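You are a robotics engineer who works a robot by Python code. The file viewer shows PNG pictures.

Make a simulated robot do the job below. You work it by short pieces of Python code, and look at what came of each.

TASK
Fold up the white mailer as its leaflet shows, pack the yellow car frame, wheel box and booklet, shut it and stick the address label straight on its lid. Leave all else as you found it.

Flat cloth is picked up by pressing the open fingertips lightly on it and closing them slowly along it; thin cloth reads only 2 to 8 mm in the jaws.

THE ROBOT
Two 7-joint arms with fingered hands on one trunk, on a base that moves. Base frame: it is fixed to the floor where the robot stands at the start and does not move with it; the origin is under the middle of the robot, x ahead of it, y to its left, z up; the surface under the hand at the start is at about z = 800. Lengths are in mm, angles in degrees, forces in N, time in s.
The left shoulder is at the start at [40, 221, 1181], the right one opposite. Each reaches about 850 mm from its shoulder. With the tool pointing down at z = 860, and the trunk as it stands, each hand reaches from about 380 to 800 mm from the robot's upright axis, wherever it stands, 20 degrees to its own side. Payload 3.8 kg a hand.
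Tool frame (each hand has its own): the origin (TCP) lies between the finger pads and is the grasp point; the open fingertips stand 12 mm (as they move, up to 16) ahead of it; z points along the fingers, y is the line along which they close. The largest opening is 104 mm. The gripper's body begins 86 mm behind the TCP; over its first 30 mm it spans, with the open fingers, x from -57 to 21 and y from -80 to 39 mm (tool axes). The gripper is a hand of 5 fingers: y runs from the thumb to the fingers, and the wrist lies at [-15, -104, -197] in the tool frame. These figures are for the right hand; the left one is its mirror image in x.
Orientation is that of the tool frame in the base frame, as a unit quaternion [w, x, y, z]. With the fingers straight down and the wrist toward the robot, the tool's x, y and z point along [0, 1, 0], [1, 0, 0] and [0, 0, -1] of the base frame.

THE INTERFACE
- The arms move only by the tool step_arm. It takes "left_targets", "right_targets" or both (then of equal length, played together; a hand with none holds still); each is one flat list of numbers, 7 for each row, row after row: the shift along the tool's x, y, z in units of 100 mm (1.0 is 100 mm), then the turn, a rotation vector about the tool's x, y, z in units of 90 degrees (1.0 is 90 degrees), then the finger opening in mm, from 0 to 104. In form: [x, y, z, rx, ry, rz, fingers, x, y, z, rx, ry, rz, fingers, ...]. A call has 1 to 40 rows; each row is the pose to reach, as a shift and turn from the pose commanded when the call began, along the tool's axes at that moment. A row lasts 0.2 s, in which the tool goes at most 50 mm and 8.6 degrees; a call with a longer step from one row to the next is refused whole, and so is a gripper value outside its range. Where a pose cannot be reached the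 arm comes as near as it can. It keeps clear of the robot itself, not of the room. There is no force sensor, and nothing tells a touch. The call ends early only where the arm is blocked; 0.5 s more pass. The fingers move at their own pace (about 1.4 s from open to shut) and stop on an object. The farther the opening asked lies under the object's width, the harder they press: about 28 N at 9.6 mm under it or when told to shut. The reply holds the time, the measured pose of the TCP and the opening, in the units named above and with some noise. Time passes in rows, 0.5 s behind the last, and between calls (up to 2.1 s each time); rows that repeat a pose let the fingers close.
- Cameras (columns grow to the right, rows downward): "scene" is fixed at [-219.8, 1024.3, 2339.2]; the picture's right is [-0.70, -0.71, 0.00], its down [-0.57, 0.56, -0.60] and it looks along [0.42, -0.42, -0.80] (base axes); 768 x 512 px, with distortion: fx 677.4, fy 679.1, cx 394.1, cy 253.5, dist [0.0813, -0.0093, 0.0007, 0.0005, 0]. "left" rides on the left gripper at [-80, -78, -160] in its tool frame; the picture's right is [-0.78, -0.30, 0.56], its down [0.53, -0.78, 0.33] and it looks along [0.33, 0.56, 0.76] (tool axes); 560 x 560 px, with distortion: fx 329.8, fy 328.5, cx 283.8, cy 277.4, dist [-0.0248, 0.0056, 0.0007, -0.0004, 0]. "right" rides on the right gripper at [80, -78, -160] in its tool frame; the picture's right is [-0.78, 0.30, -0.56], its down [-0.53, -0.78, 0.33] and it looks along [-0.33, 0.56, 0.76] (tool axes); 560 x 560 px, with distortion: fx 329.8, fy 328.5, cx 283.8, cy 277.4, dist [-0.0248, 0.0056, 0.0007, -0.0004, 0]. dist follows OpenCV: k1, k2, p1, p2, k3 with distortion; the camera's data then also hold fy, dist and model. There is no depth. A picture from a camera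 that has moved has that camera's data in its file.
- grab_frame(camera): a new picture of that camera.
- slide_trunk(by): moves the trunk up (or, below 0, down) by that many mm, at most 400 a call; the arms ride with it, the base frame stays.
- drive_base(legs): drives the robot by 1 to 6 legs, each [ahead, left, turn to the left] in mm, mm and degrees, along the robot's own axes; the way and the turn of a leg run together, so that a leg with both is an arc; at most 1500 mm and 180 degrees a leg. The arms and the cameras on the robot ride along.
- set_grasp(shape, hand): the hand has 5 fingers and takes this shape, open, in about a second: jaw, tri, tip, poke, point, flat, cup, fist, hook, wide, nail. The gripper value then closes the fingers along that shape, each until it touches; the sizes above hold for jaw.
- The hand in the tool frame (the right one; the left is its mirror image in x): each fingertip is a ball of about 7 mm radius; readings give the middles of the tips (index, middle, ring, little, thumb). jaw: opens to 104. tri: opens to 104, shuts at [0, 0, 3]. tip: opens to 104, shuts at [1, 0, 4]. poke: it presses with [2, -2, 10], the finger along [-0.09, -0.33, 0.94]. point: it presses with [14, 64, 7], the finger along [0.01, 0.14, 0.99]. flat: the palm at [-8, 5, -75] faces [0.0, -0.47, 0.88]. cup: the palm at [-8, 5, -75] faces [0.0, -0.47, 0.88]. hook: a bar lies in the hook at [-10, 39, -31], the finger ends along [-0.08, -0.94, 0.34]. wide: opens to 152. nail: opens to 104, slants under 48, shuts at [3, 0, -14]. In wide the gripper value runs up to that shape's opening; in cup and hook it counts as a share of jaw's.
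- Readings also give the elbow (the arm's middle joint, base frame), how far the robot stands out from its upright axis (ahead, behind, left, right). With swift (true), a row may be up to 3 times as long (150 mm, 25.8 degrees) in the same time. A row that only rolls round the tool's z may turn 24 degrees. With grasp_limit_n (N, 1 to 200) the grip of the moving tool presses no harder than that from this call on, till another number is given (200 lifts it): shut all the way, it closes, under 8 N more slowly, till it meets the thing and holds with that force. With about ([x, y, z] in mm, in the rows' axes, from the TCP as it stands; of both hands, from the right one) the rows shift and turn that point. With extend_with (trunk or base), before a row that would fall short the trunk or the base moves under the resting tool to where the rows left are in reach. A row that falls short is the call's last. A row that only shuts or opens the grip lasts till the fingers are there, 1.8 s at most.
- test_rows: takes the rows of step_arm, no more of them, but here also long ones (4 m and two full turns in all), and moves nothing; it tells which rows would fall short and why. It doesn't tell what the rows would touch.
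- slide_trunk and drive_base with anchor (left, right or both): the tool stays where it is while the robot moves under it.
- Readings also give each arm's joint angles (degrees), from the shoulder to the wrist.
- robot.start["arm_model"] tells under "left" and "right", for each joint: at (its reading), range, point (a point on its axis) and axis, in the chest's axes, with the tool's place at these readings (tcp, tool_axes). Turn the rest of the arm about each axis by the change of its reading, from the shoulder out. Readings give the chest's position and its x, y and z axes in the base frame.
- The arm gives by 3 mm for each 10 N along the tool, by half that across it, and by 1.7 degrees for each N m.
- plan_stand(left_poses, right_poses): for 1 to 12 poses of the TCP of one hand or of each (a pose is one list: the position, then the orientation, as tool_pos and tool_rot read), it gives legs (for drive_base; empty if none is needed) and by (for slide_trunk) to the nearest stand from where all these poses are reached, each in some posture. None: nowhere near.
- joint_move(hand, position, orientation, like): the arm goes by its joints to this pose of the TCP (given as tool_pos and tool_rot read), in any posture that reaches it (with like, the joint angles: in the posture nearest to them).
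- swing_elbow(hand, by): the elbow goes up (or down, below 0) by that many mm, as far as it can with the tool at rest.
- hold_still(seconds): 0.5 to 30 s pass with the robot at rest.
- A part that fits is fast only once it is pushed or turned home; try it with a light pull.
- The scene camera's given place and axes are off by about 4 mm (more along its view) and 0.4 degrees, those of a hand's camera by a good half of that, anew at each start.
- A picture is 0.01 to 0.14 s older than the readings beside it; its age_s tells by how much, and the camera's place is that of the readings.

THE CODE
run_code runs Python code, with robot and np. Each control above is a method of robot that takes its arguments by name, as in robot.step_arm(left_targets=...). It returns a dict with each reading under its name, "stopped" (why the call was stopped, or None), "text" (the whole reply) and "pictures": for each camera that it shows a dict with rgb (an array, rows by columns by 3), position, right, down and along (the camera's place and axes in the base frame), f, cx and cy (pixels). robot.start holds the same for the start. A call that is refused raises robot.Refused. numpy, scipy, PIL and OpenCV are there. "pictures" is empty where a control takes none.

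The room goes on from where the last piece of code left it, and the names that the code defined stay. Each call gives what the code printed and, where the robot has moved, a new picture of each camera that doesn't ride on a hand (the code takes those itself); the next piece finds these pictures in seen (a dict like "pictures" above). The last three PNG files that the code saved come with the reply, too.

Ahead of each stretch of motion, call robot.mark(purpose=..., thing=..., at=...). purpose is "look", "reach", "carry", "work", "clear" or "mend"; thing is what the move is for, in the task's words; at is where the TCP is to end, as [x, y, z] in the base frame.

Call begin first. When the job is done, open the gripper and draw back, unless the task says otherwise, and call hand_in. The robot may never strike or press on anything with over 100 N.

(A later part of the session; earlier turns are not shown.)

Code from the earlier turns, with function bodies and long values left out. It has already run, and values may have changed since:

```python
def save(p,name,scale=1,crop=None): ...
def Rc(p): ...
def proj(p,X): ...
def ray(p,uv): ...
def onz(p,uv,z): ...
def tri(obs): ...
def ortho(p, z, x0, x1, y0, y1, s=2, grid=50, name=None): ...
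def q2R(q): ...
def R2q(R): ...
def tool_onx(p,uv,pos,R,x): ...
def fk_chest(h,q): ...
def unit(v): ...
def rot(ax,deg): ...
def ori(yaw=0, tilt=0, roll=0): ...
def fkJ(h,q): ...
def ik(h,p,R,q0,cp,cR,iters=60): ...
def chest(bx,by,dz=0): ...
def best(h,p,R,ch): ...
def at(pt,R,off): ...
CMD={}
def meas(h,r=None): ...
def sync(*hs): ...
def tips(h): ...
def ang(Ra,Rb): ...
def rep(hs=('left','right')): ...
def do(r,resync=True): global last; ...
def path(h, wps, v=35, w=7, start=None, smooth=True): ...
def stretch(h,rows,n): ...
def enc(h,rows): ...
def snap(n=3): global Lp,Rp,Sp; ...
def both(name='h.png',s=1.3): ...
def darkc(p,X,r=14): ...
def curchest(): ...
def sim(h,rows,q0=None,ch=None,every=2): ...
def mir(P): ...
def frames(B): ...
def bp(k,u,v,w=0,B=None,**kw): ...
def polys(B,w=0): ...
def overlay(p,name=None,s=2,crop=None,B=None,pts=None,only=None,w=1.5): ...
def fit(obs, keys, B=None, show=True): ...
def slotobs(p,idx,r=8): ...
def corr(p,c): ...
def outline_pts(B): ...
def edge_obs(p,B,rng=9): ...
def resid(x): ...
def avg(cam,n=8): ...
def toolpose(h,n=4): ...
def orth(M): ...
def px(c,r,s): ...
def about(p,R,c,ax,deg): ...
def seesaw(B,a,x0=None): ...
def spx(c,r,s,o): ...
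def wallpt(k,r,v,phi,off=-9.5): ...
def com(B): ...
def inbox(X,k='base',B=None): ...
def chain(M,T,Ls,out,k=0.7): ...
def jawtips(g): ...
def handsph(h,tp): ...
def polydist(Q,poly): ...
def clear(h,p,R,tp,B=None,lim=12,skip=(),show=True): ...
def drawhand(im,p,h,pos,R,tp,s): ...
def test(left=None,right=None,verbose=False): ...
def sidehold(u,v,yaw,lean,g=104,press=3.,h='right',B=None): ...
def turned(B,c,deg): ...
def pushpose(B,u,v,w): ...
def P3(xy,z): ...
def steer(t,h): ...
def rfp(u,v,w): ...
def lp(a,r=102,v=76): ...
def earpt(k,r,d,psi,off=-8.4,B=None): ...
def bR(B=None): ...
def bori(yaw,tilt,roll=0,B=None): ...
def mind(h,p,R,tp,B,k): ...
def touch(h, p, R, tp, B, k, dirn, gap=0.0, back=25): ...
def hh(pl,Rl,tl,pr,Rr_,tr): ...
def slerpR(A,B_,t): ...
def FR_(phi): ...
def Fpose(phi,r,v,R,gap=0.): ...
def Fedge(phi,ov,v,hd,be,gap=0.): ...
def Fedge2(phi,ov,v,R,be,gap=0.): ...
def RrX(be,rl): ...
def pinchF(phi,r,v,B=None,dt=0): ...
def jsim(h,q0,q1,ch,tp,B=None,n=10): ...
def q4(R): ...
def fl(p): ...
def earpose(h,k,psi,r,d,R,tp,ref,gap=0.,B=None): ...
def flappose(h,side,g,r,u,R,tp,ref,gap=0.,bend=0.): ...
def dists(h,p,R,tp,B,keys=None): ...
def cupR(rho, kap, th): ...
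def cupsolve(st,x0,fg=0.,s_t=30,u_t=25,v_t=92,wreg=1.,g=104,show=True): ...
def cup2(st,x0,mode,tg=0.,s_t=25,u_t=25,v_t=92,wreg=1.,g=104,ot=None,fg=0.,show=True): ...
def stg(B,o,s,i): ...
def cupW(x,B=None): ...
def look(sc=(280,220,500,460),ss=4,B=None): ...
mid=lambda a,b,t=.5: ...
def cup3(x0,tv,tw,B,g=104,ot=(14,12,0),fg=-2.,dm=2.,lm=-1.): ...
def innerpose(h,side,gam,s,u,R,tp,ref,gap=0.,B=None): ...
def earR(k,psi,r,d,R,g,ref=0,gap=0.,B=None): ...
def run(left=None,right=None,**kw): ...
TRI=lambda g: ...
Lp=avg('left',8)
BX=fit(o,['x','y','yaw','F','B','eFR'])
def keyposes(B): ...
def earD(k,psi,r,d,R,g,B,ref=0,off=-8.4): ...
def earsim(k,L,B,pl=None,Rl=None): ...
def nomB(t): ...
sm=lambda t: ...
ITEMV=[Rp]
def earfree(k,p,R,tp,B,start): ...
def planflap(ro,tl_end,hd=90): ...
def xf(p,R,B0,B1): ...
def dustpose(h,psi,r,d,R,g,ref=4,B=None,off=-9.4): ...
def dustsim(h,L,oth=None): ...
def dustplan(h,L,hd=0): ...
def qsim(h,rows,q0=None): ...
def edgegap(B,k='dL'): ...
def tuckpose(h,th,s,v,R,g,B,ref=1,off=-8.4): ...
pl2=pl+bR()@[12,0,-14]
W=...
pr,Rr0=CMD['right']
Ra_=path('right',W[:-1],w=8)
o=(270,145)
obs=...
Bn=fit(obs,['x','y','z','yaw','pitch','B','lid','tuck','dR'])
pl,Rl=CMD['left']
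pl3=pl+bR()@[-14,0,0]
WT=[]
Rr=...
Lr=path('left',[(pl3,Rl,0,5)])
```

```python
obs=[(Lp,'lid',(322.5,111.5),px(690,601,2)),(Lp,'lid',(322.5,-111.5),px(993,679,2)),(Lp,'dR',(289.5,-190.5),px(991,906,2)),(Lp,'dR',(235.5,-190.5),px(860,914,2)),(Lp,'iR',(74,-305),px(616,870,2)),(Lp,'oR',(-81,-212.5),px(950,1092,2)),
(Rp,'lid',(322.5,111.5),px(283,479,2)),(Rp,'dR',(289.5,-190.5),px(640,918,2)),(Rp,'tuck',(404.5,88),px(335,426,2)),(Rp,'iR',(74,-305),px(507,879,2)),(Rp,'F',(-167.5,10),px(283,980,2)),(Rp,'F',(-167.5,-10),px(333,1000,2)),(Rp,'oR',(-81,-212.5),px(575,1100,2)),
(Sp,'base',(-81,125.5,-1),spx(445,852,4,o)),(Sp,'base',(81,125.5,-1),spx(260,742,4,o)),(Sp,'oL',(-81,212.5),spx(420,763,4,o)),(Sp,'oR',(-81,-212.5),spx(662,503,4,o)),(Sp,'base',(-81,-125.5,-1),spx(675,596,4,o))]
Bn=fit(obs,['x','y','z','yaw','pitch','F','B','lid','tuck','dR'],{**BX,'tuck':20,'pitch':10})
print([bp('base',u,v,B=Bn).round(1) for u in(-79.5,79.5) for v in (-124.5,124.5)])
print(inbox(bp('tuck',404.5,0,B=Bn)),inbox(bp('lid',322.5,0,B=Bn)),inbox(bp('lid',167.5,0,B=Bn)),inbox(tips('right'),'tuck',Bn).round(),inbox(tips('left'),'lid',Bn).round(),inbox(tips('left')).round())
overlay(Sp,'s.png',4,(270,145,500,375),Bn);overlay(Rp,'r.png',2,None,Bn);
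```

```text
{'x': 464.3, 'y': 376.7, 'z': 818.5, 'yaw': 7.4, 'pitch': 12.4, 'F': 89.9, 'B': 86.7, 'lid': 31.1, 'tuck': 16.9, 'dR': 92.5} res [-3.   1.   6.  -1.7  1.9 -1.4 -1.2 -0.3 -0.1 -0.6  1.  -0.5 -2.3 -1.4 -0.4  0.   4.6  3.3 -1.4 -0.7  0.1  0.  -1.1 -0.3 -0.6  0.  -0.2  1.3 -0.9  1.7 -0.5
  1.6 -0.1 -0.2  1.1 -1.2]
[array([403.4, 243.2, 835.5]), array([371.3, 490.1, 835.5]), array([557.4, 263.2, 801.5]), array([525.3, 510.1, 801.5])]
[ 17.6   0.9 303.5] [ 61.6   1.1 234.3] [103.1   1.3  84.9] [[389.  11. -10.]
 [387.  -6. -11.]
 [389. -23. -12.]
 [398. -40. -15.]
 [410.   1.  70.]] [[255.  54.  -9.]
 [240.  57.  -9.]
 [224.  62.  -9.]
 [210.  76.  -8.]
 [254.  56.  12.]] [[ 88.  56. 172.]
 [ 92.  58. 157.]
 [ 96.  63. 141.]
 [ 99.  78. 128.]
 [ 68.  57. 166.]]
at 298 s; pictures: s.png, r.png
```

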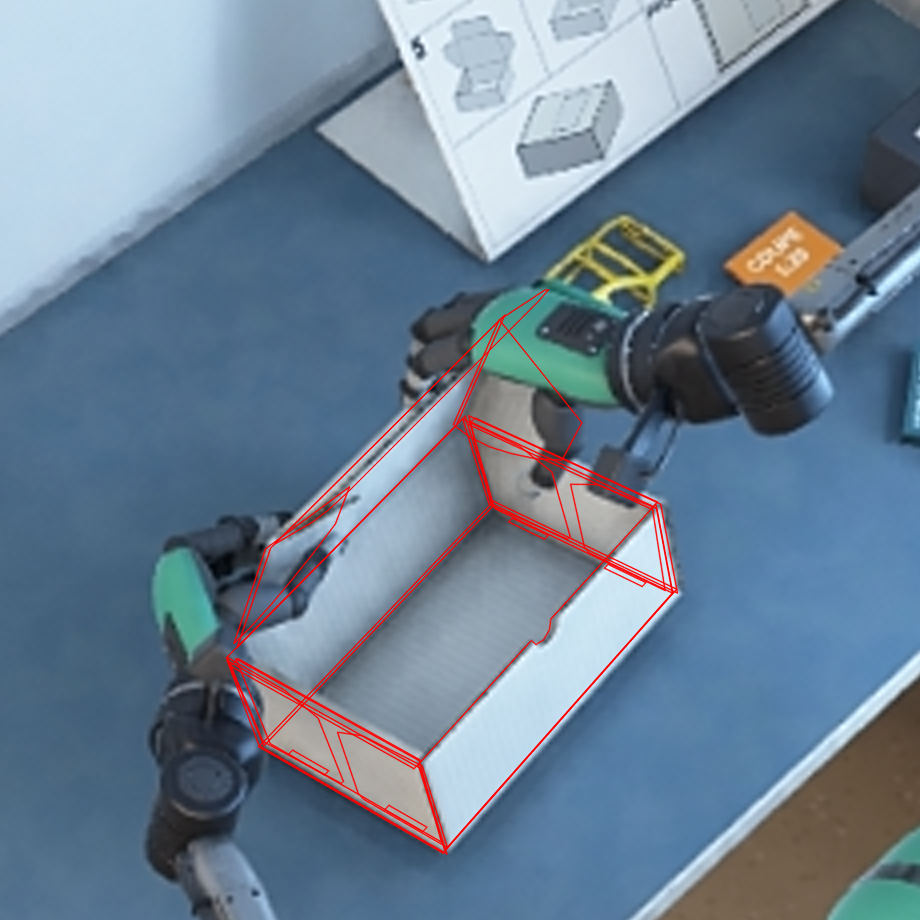

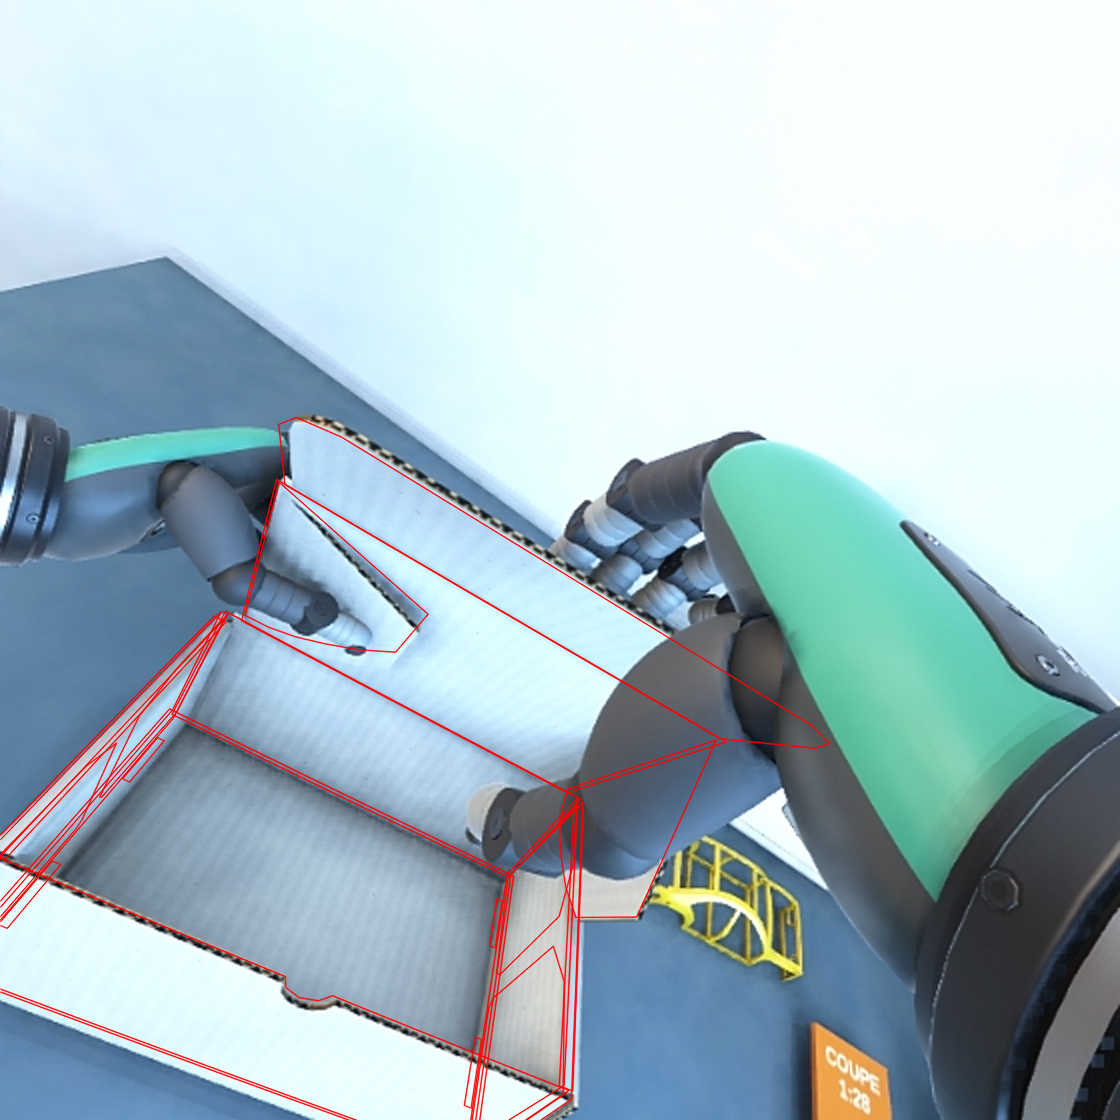

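```python
pl,Rl=CMD['left'];pr,Rr0=CMD['right']
c=tips('left')[[0,4]].mean(0)
p1,R1=about(pl,Rl,c,bR()@[0,1,0],12)
print((R1@[1,0,0]@bR()).round(2),(Rl@[1,0,0]@bR()).round(2))
Lr=path('left',[(p1+bR()@[4,0,11],R1,0,2.5)],w=2.5)
Rr=path('right',[(pr+bR()@[-3,0,-9],Rr0,66,2)])
if test(Lr,Rr):
    robot.mark(purpose='mend',thing='tuck flap of the lid',at=fl(Rr[-1][0]));run(Lr,Rr)
    BX.update(B=86.5,lid=8,tuck=45,x=463.5,y=376.5,yaw=7.3);look((270,145,500,375))
```

```text
[-0.2  0.2 -1. ] [ 0.   0.2 -1. ]
left 5 rows: every row is in reach
right 5 rows: every row is in reach
t 300.0 stopped None base [-52.0, 281.6, 0.7] chest [-49.8, 283.6, 1185.8]
  left [553.  443.9 972.6] dev [-0.2  0.9  1.7] 1.2deg open 0.4 q [ 46.  54. -48.  86. 126. -30.  24.] elb [ 124.  725. 1049.]
  right [ 455.6  377.5 1078. ] dev [ 2.1 -0.3  1.8] 0.6deg open 64.7 q [ 116.   20. -100.  110.   50.  -69.   94.] elb [ 265.   -9. 1273.]
at 300 s; pictures: scene, s.png, l.png, r.png
```

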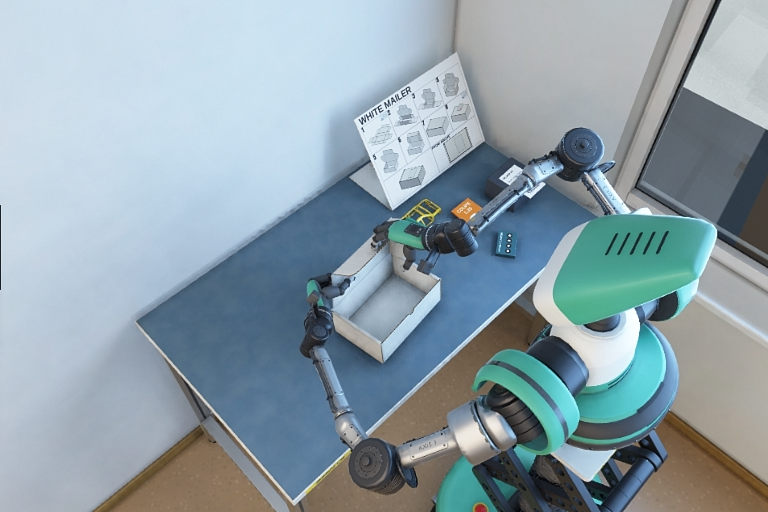

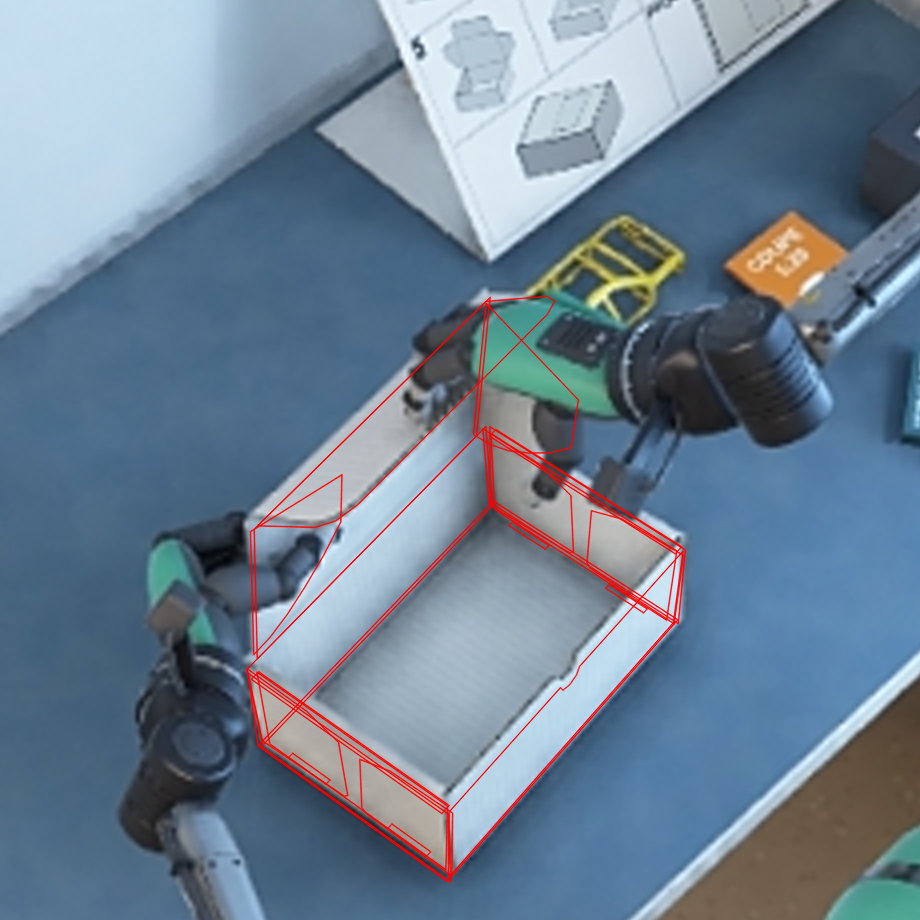

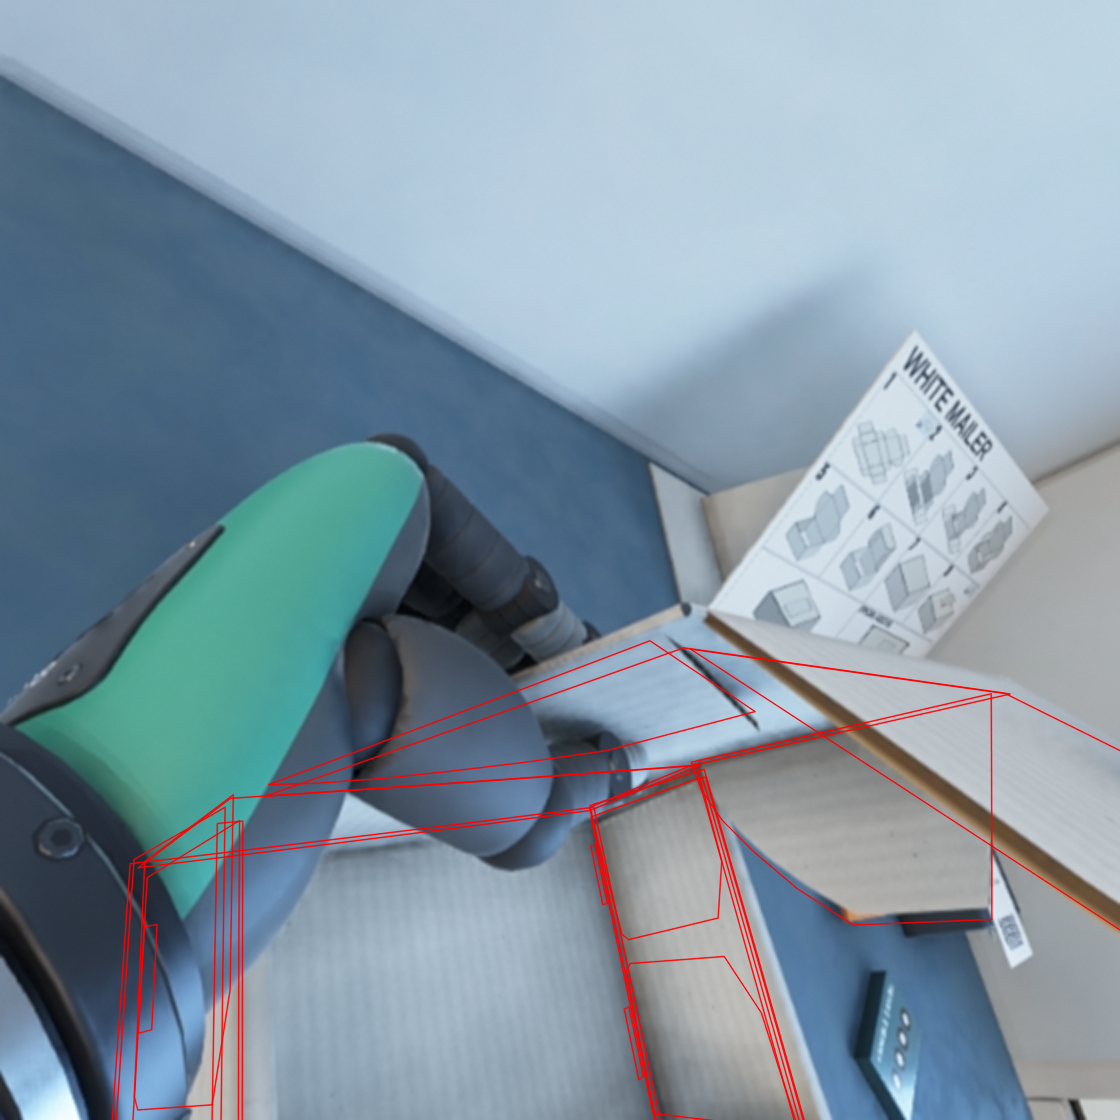

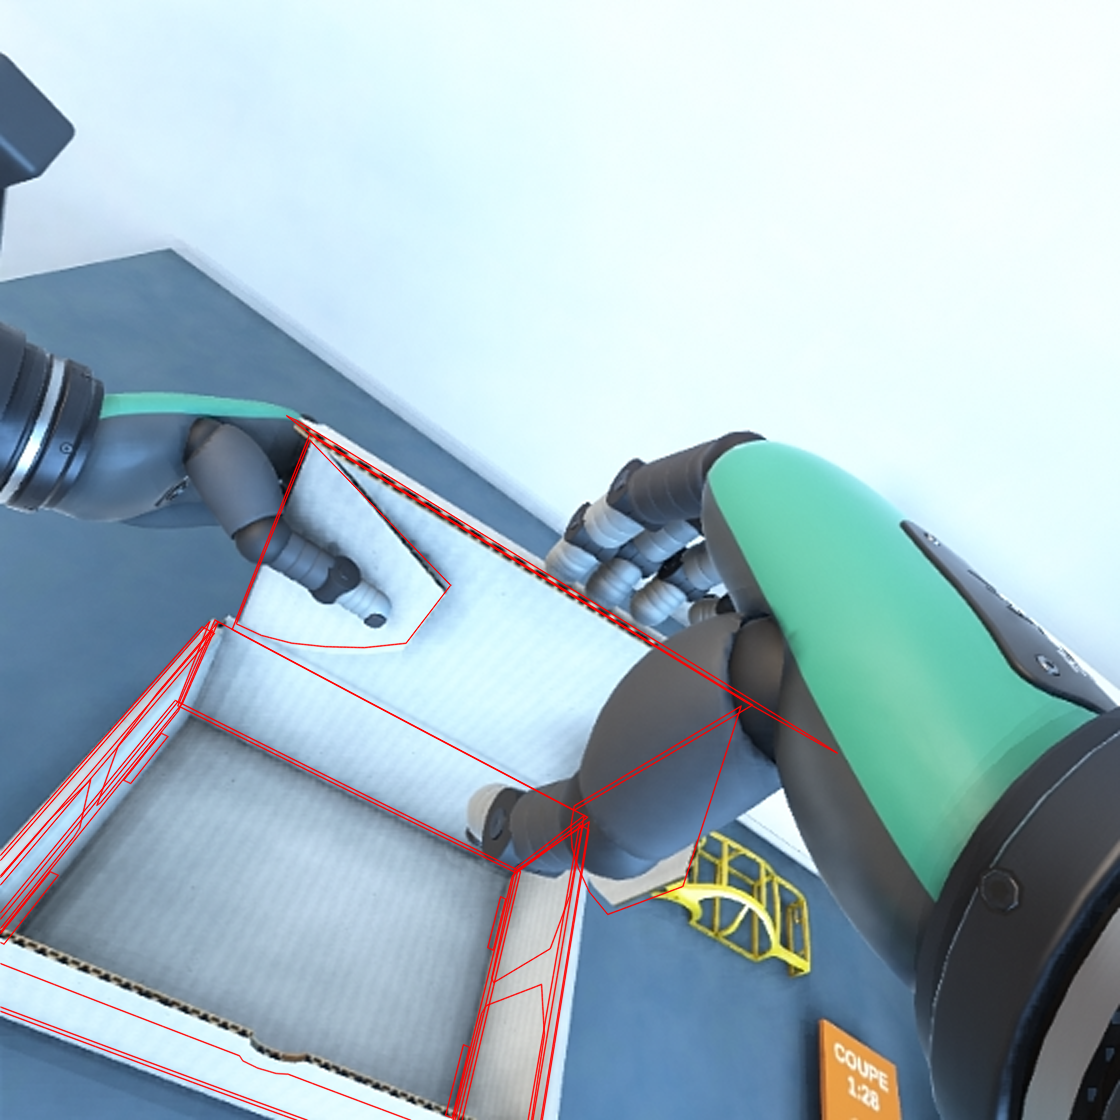

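```python
WT=[]
for th,lid,s,tl in [(68,6,64,20),(85,6,63,20),(100,6,62,20),(112,6,61,20)]:
    R=bori(5,tl,6);p,R,t,B=tuckpose('right',th,s,-5,R,66,{**BX,'B':86.5,'lid':lid});WT.append((p,R,66));print(inbox(p).round(),hh(*meas('left'),jawtips(4),p,R,t),clear('right',p,R,t,B,lim=15,show=False))
Rr=path('right',[(*w,11) for w in WT])
if test(None,Rr):
    robot.mark(purpose='work',thing='tuck flap of the lid',at=fl(Rr[-1][0]));run(None,Rr)
    BX.update(lid=6,tuck=110);look((270,145,500,375))
```

```text
[-20.   3. 263.] (107, 'thumb2', 'index3') {'tuck': ('middle3', 0)}
[-25.   3. 245.] (96, 'thumb2', 'index3') {'tuck': ('middle3', 0)}
[-24.   3. 229.] (86, 'thumb2', 'index3') {'tuck': ('middle3', 0)}
[-21.   3. 216.] (77, 'thumb2', 'index3') {'tuck': ('middle3', 0)}
right 6 rows: every row is in reach
t 301.8 stopped None base [-52.0, 281.6, 0.7] chest [-49.8, 284.1, 1185.7]
  left [554.2 445.6 972.8] dev [1.  2.6 1.9] 0.8deg open 0.0 q [ 46.  54. -48.  86. 126. -30.  24.] elb [ 124.  728. 1049.]
  right [ 443.   378.8 1019.1] dev [0.9 1.5 1.4] 0.5deg open 63.7 q [ 112.   20. -106.  114.   39.  -70.  103.] elb [ 270.   -5. 1250.]
at 302 s; pictures: scene, s.png, l.png, r.png
```

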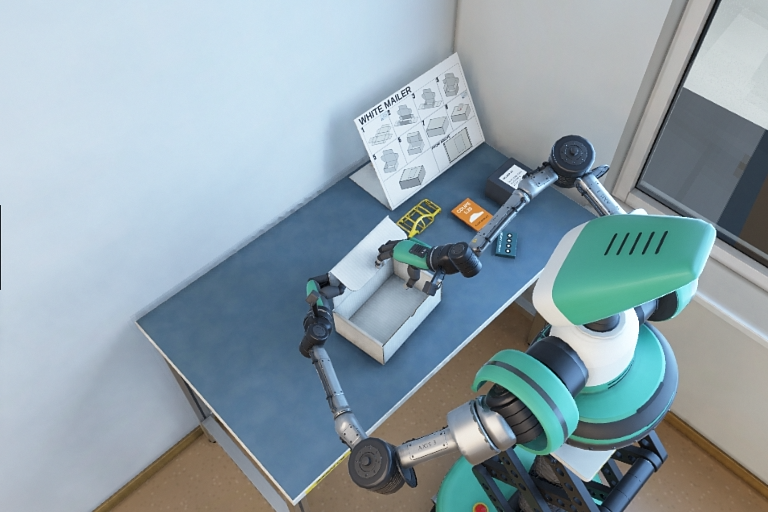

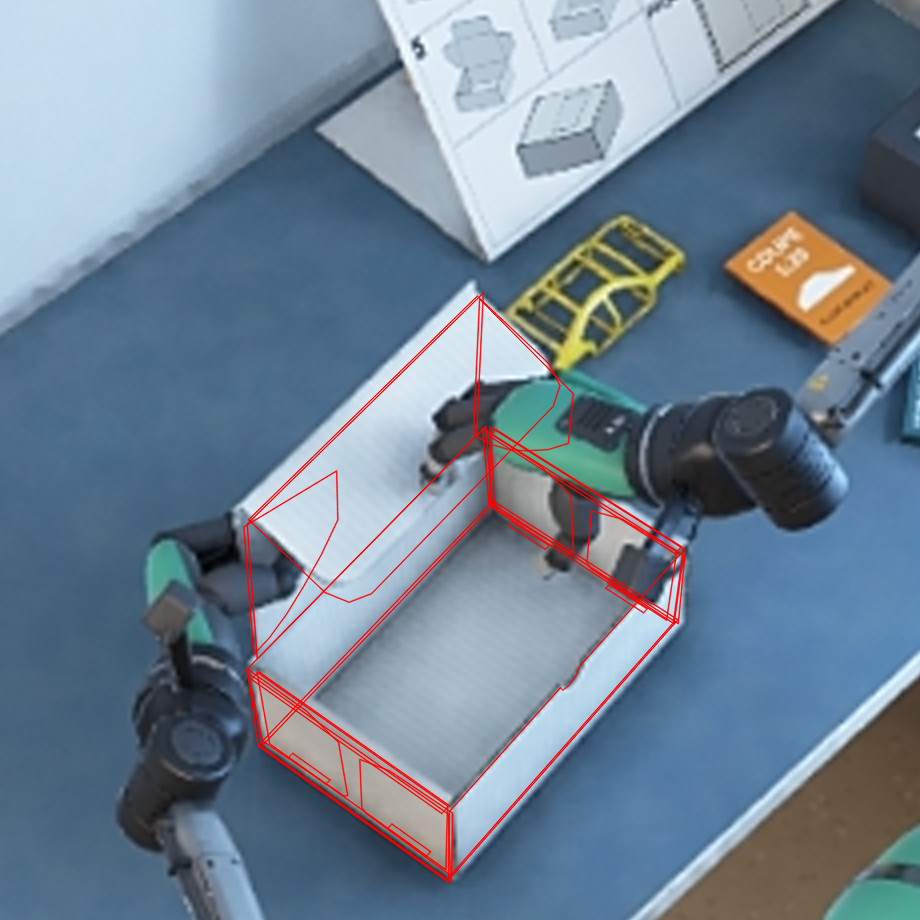

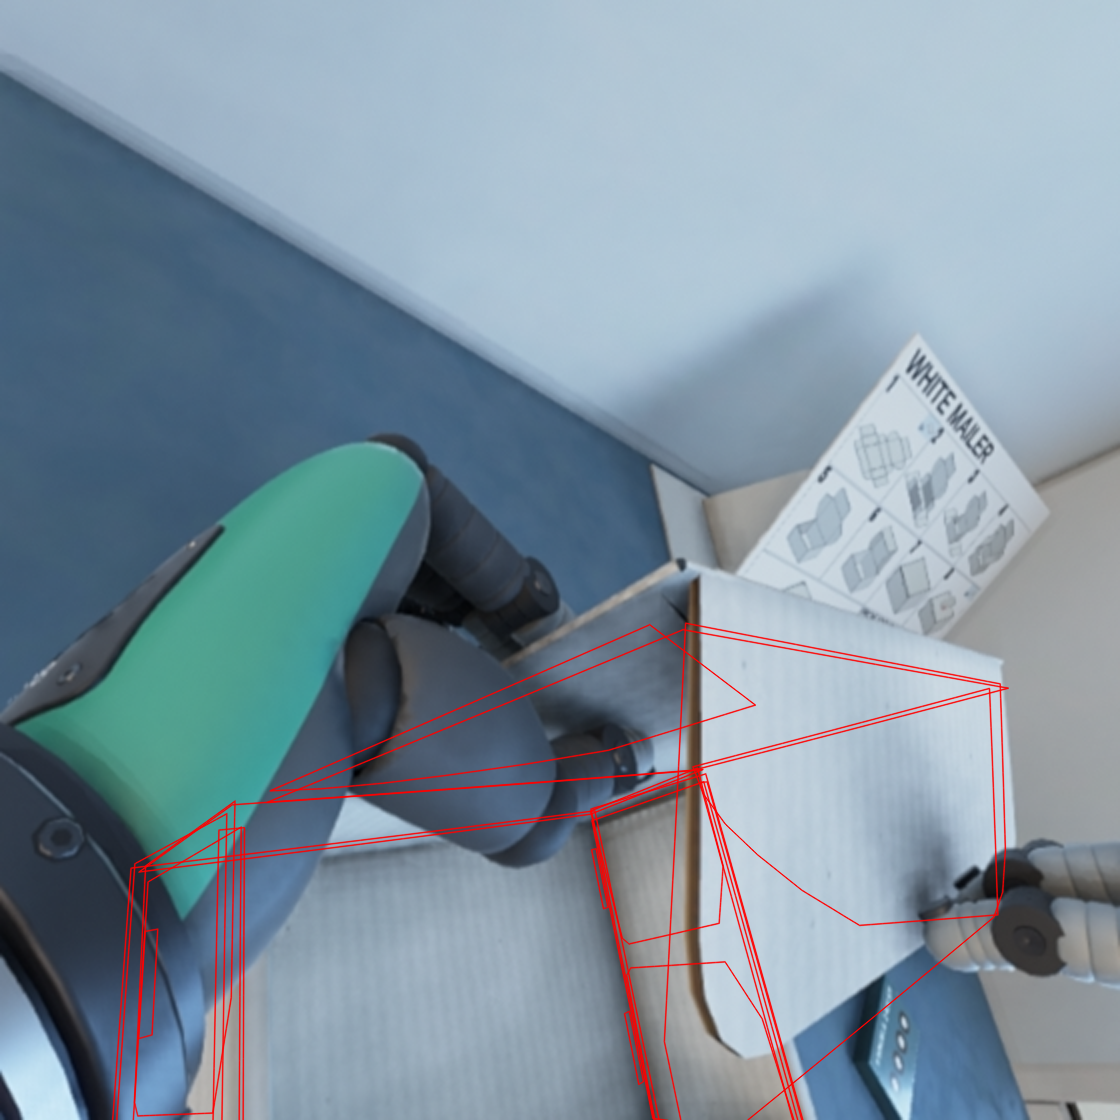

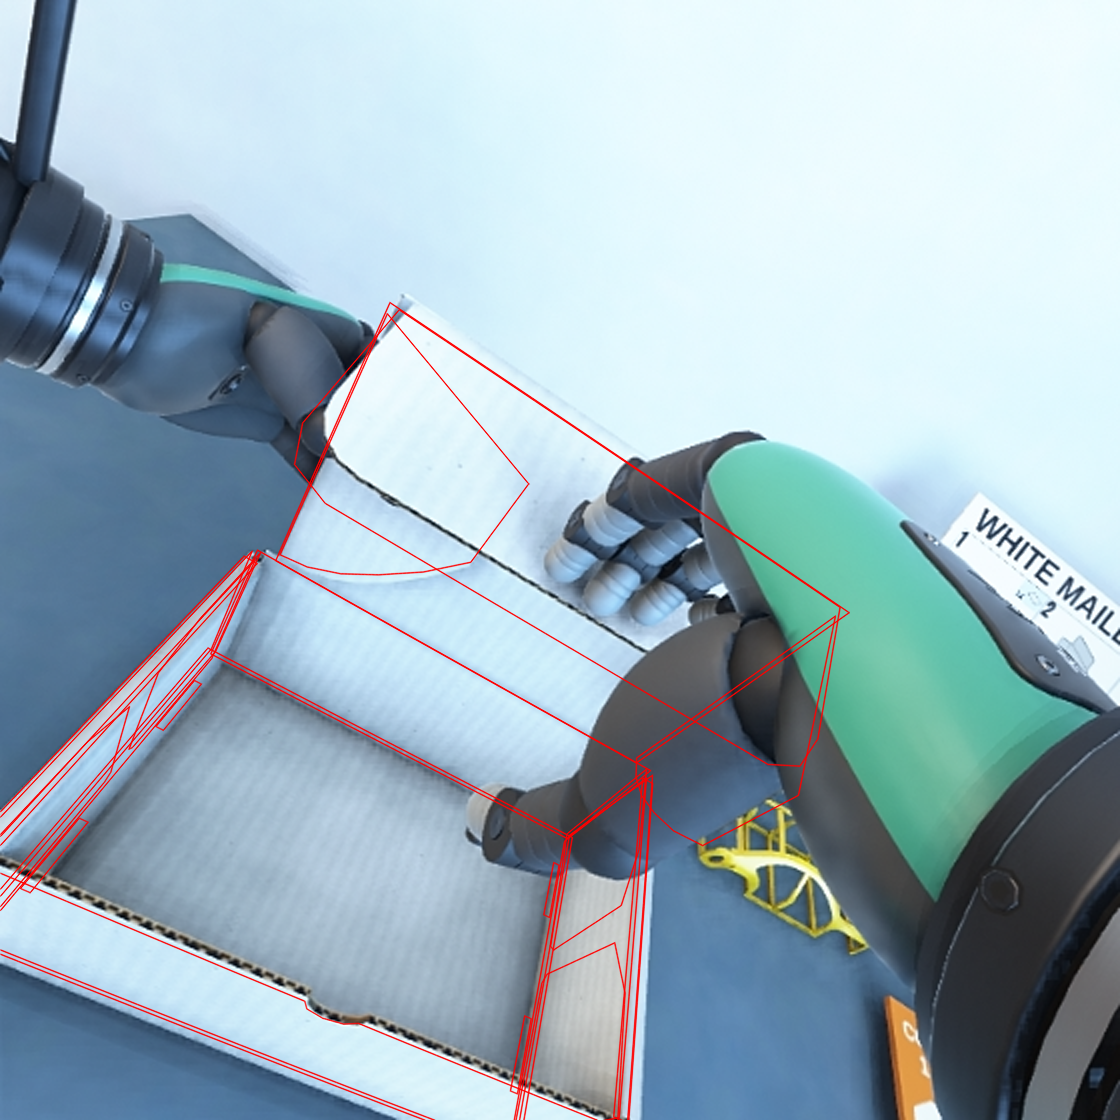

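```python
S8=avg('scene',10);ITEMV.append(S8)
save(S8,'s2.png',8,(390,185,530,270));save(ITEMV[0],'r2.png',4,(280,90,560,230))
```

```text
at 302 s; pictures: s2.png, r2.png
```

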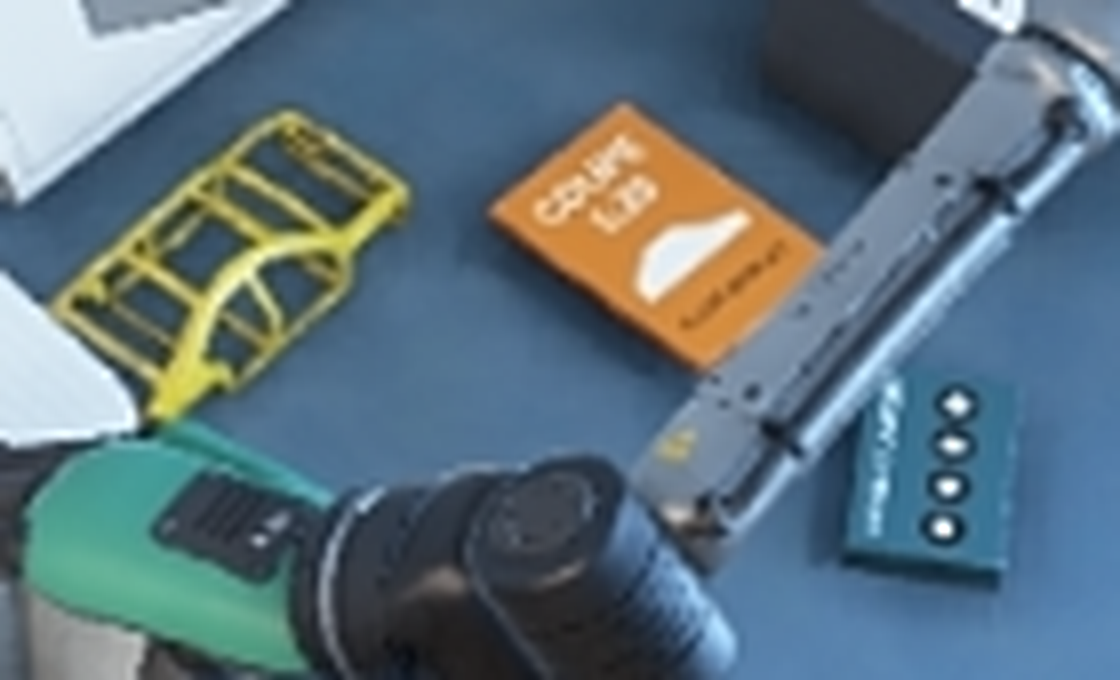

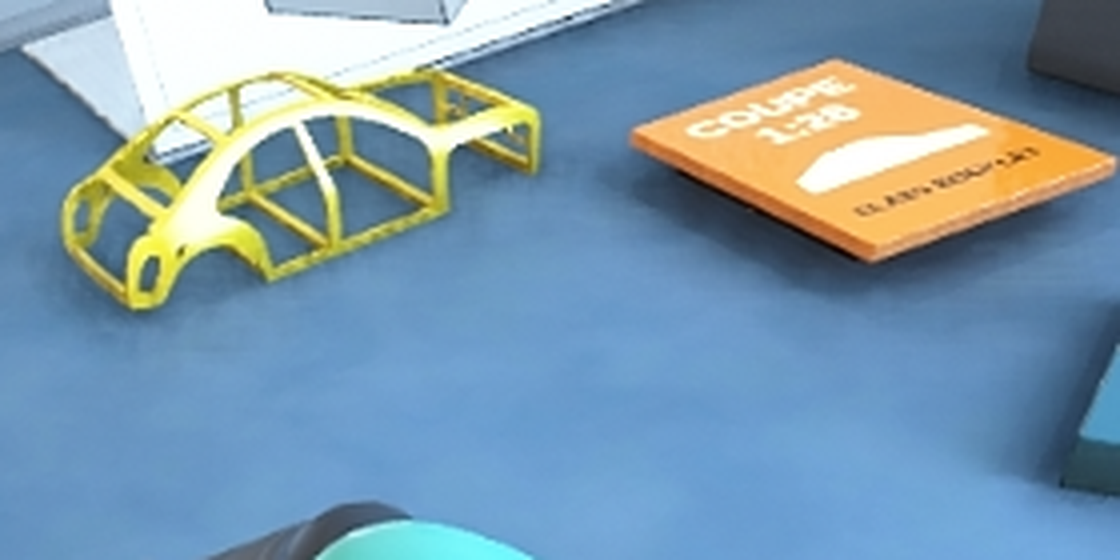

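```python
V0=ITEMV[0];a=lambda c,r:spx(c,r,4,(280,90));s=lambda c,r:spx(c,r,8,(390,185))
for nm,c in dict(sillR=(272,279),sillF=(447,211),Bbot=(335,252),rear=(135,309),front=(535,175),farB=(250,197),farF=(347,163),rearfar=(68,250)).items(): print(nm,onz(V0,a(*c),800)[0].round())
print('Btop',tri([(V0,a(300,118)),(S8,s(250,270))]))
print('Bbot',tri([(V0,a(335,248)),(S8,s(275,342))]))
print('sillF',tri([(V0,a(445,207)),(S8,s(347,280))]))
print('front top',tri([(V0,a(535,110)),(S8,s(406,190))]))
print('far front top',tri([(V0,a(435,72)),(S8,s(287,112))]))
print('roof near front',tri([(V0,a(345,103)),(S8,s(272,250))]),tri([(V0,a(275,76)),(S8,s(190,182))]))
for nm,c,d in [('bk farleft',(632,131),(487,212)),('bk farright',(838,59),(625,100)),('bk nearleft',(872,251),(700,368))]: print(nm,tri([(V0,a(*c)),(S8,s(*d))]))
```

```text
Traceback (most recent call last):
  File "code195", line 2, in <module>
    for nm,c in dict(sillR=(272,279),sillF=(447,211),Bbot=(335,252),rear=(135,309),front=(535,175),farB=(250,197),farF=(347,163),rearfar=(68,250)).items(): print(nm,onz(V0,a(*c),800)[0].round())
                                                                                                                                                                     ~~~^^^^^^^^^^^^^^
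  File "code2", line 18, in onz
    d=ray(p,uv); t=(z-p['position'][2])/d[:,2]
  File "code2", line 14, in ray
    u=cv2.undistortPoints(np.asarray(uv,float).reshape(-1,1,2),K(p),np.asarray(p['dist'],float)).reshape(-1,2)
                                                               ~^^^
TypeError: 'list' object is not callable
at 302 s; pictures: none, as the robot has not moved
```

```python
def K(p): return np.array([[p['f'],0,p['cx']],[0,p['fy'],p['cy']],[0,0,1.]])
for nm,c in dict(sillR=(272,279),sillF=(447,211),Bbot=(335,252),rear=(135,309),front=(535,175),farB=(250,197),farF=(347,163),rearfar=(68,250)).items(): print(nm,onz(V0,a(*c),800)[0].round())
print('Btop',tri([(V0,a(300,118)),(S8,s(250,270))]))
print('Bbot',tri([(V0,a(335,248)),(S8,s(275,342))]))
print('sillF',tri([(V0,a(445,207)),(S8,s(347,280))]))
print('front top',tri([(V0,a(535,110)),(S8,s(406,190))]))
print('far front top',tri([(V0,a(435,72)),(S8,s(287,112))]))
print('roof near front',tri([(V0,a(345,103)),(S8,s(272,250))]),tri([(V0,a(275,76)),(S8,s(190,182))]))
for nm,c,d in [('bk farleft',(632,131),(487,212)),('bk farright',(838,59),(625,100)),('bk nearleft',(872,251),(700,368))]: print(nm,tri([(V0,a(*c)),(S8,s(*d))]))
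```

```text
sillR [599. 121. 800.]
sillF [604.  55. 800.]
Bbot [603.  97. 800.]
rear [611. 165. 800.]
front [608.  20. 800.]
farB [662. 101. 800.]
farF [663.  63. 800.]
rearfar [670. 170. 800.]
Btop (array([609.7, 101.1, 844.4]), [1.4, 1.4])
Bbot (array([602.9,  94.1, 802.1]), [2.4, 2.4])
sillF (array([605.2,  53.2, 801.6]), [2.0, 2.0])
front top (array([608.7,  19.2, 822.1]), [1.7, 1.7])
far front top (array([666.5,  22.9, 821. ]), [2.3, 2.3])
roof near front (array([611.4,  86.4, 843.2]), [0.0, 0.0]) (array([654.8,  87.9, 842.9]), [3.2, 3.2])
bk farleft (array([583.3,   1.2, 816.8]), [0.9, 0.9])
bk farright (array([585.1, -75.4, 816.2]), [2.0, 2.0])
bk nearleft (array([480.5,  -0.2, 815.4]), [1.1, 1.1])
at 302 s; pictures: none, as the robot has not moved
```

```python
BX.update(tuck=56,lid=4,B=86.5)
pr,Rr0=CMD['right'];Rc_=ori(2,6,0)
pc=np.array([634,93,832.])
W=[(bp('base',-26,3,245),None,66,22),(bp('base',-52,-15,272),slerpR(Rr0,Rc_,.15),66,30),(bp('base',-55,-150,245),slerpR(Rr0,Rc_,.5),90,45),(np.array([540,130,975.]),slerpR(Rr0,Rc_,.85),90,45),(pc+[-8,0,72],Rc_,90,40)]
Rr=path('right',W,w=8)
print([(inbox(p).round(),c) for (p,R,g) in Rr for c in [clear('right',p,R,jawtips(g),lim=20,show=False)] if c])
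test(None,Rr);print(qsim('right',Rr))
for uc in (22,28,34):
    for g in (56,68): print(uc,g,clear('right',bp('base',uc,0,34),bori(0,6),jawtips(g),lim=15,show=False),hh(*meas('left'),jawtips(4),bp('base',uc,0,34),bori(0,6),jawtips(g)))
```

```text
[(array([-25.,   3., 237.]), {'tuck': ('middle1', -10)}), (array([-37.,  -4., 256.]), {'tuck': ('ring2', -2)}), (array([-52., -21., 271.]), {'tuck': ('ring3', 6)}), (array([-53., -62., 263.]), {'tuck': ('middle2', 5)}), (array([ -54., -104.,  254.]), {'tuck': ('index2', 13)})]
right 13 rows: every row is in reach
('emax 0 mmin 14 dq 10', array([ 80.,  41., -82.,  78.,  49., -52.,  47.]))
22 56 {'B': ('middle1', 3), 'lid': ('ring1', 7)} (70, 'thumb3', 'palm')
22 68 {'B': ('ring2', 1), 'lid': ('ring1', 4)} (70, 'thumb3', 'palm')
28 56 {'B': ('middle1', -3), 'lid': ('ring1', 2)} (66, 'ring3', 'index1')
28 68 {'B': ('ring2', -5), 'lid': ('ring1', -1)} (66, 'ring3', 'index1')
34 56 {'B': ('middle1', -9), 'lid': ('ring1', -3)} (62, 'ring3', 'index1')
34 68 {'B': ('ring2', -10), 'lid': ('ring1', -5)} (62, 'ring3', 'index1')
at 302 s; pictures: scene
```

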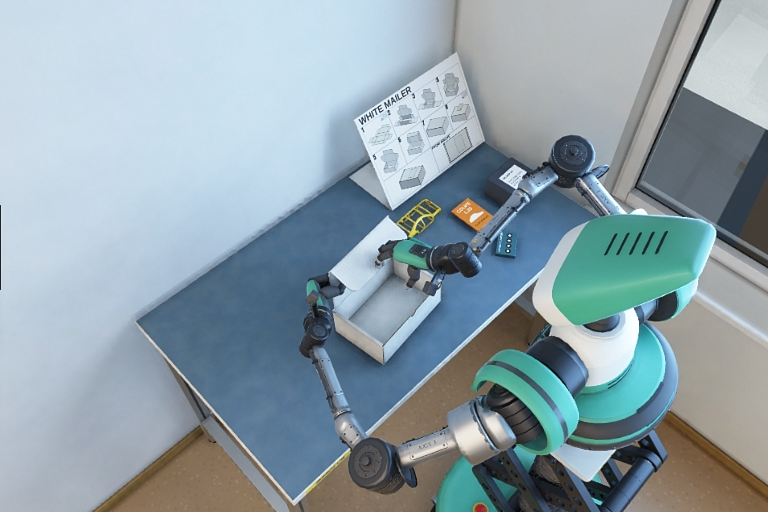

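```python
W=[(bp('base',-30,3,245),None,66,22),(bp('base',-62,-15,270),slerpR(Rr0,Rc_,.15),66,30),(bp('base',-62,-150,240),slerpR(Rr0,Rc_,.5),90,45),(np.array([540,130,975.]),slerpR(Rr0,Rc_,.85),90,45),(pc+[-8,0,72],Rc_,90,40)]
Rr=path('right',W,w=8)
if test(None,Rr):
    robot.mark(purpose='reach',thing='yellow car frame',at=fl(pc));run(None,Rr)
    look((290,165,560,375));ITEMV+= [Rp,Sp];save(Rp,'r.png',2)
```

```text
right 13 rows: every row is in reach
t 305.6 stopped None base [-52.0, 281.6, 0.7] chest [-48.9, 282.8, 1183.4]
  left [553.5 444.8 970.3] dev [ 0.3  1.8 -0.6] 0.3deg open 0.0 q [ 47.  54. -48.  86. 126. -30.  25.] elb [ 125.  732. 1047.]
  right [625.7  90.8 904.8] dev [-0.3 -2.2  0.8] 0.3deg open 89.3 q [ 103.   39. -116.   79.   62.  -40.   59.] elb [ 239.  -96. 1197.]
at 306 s; pictures: scene, s.png, l.png, r.png
```

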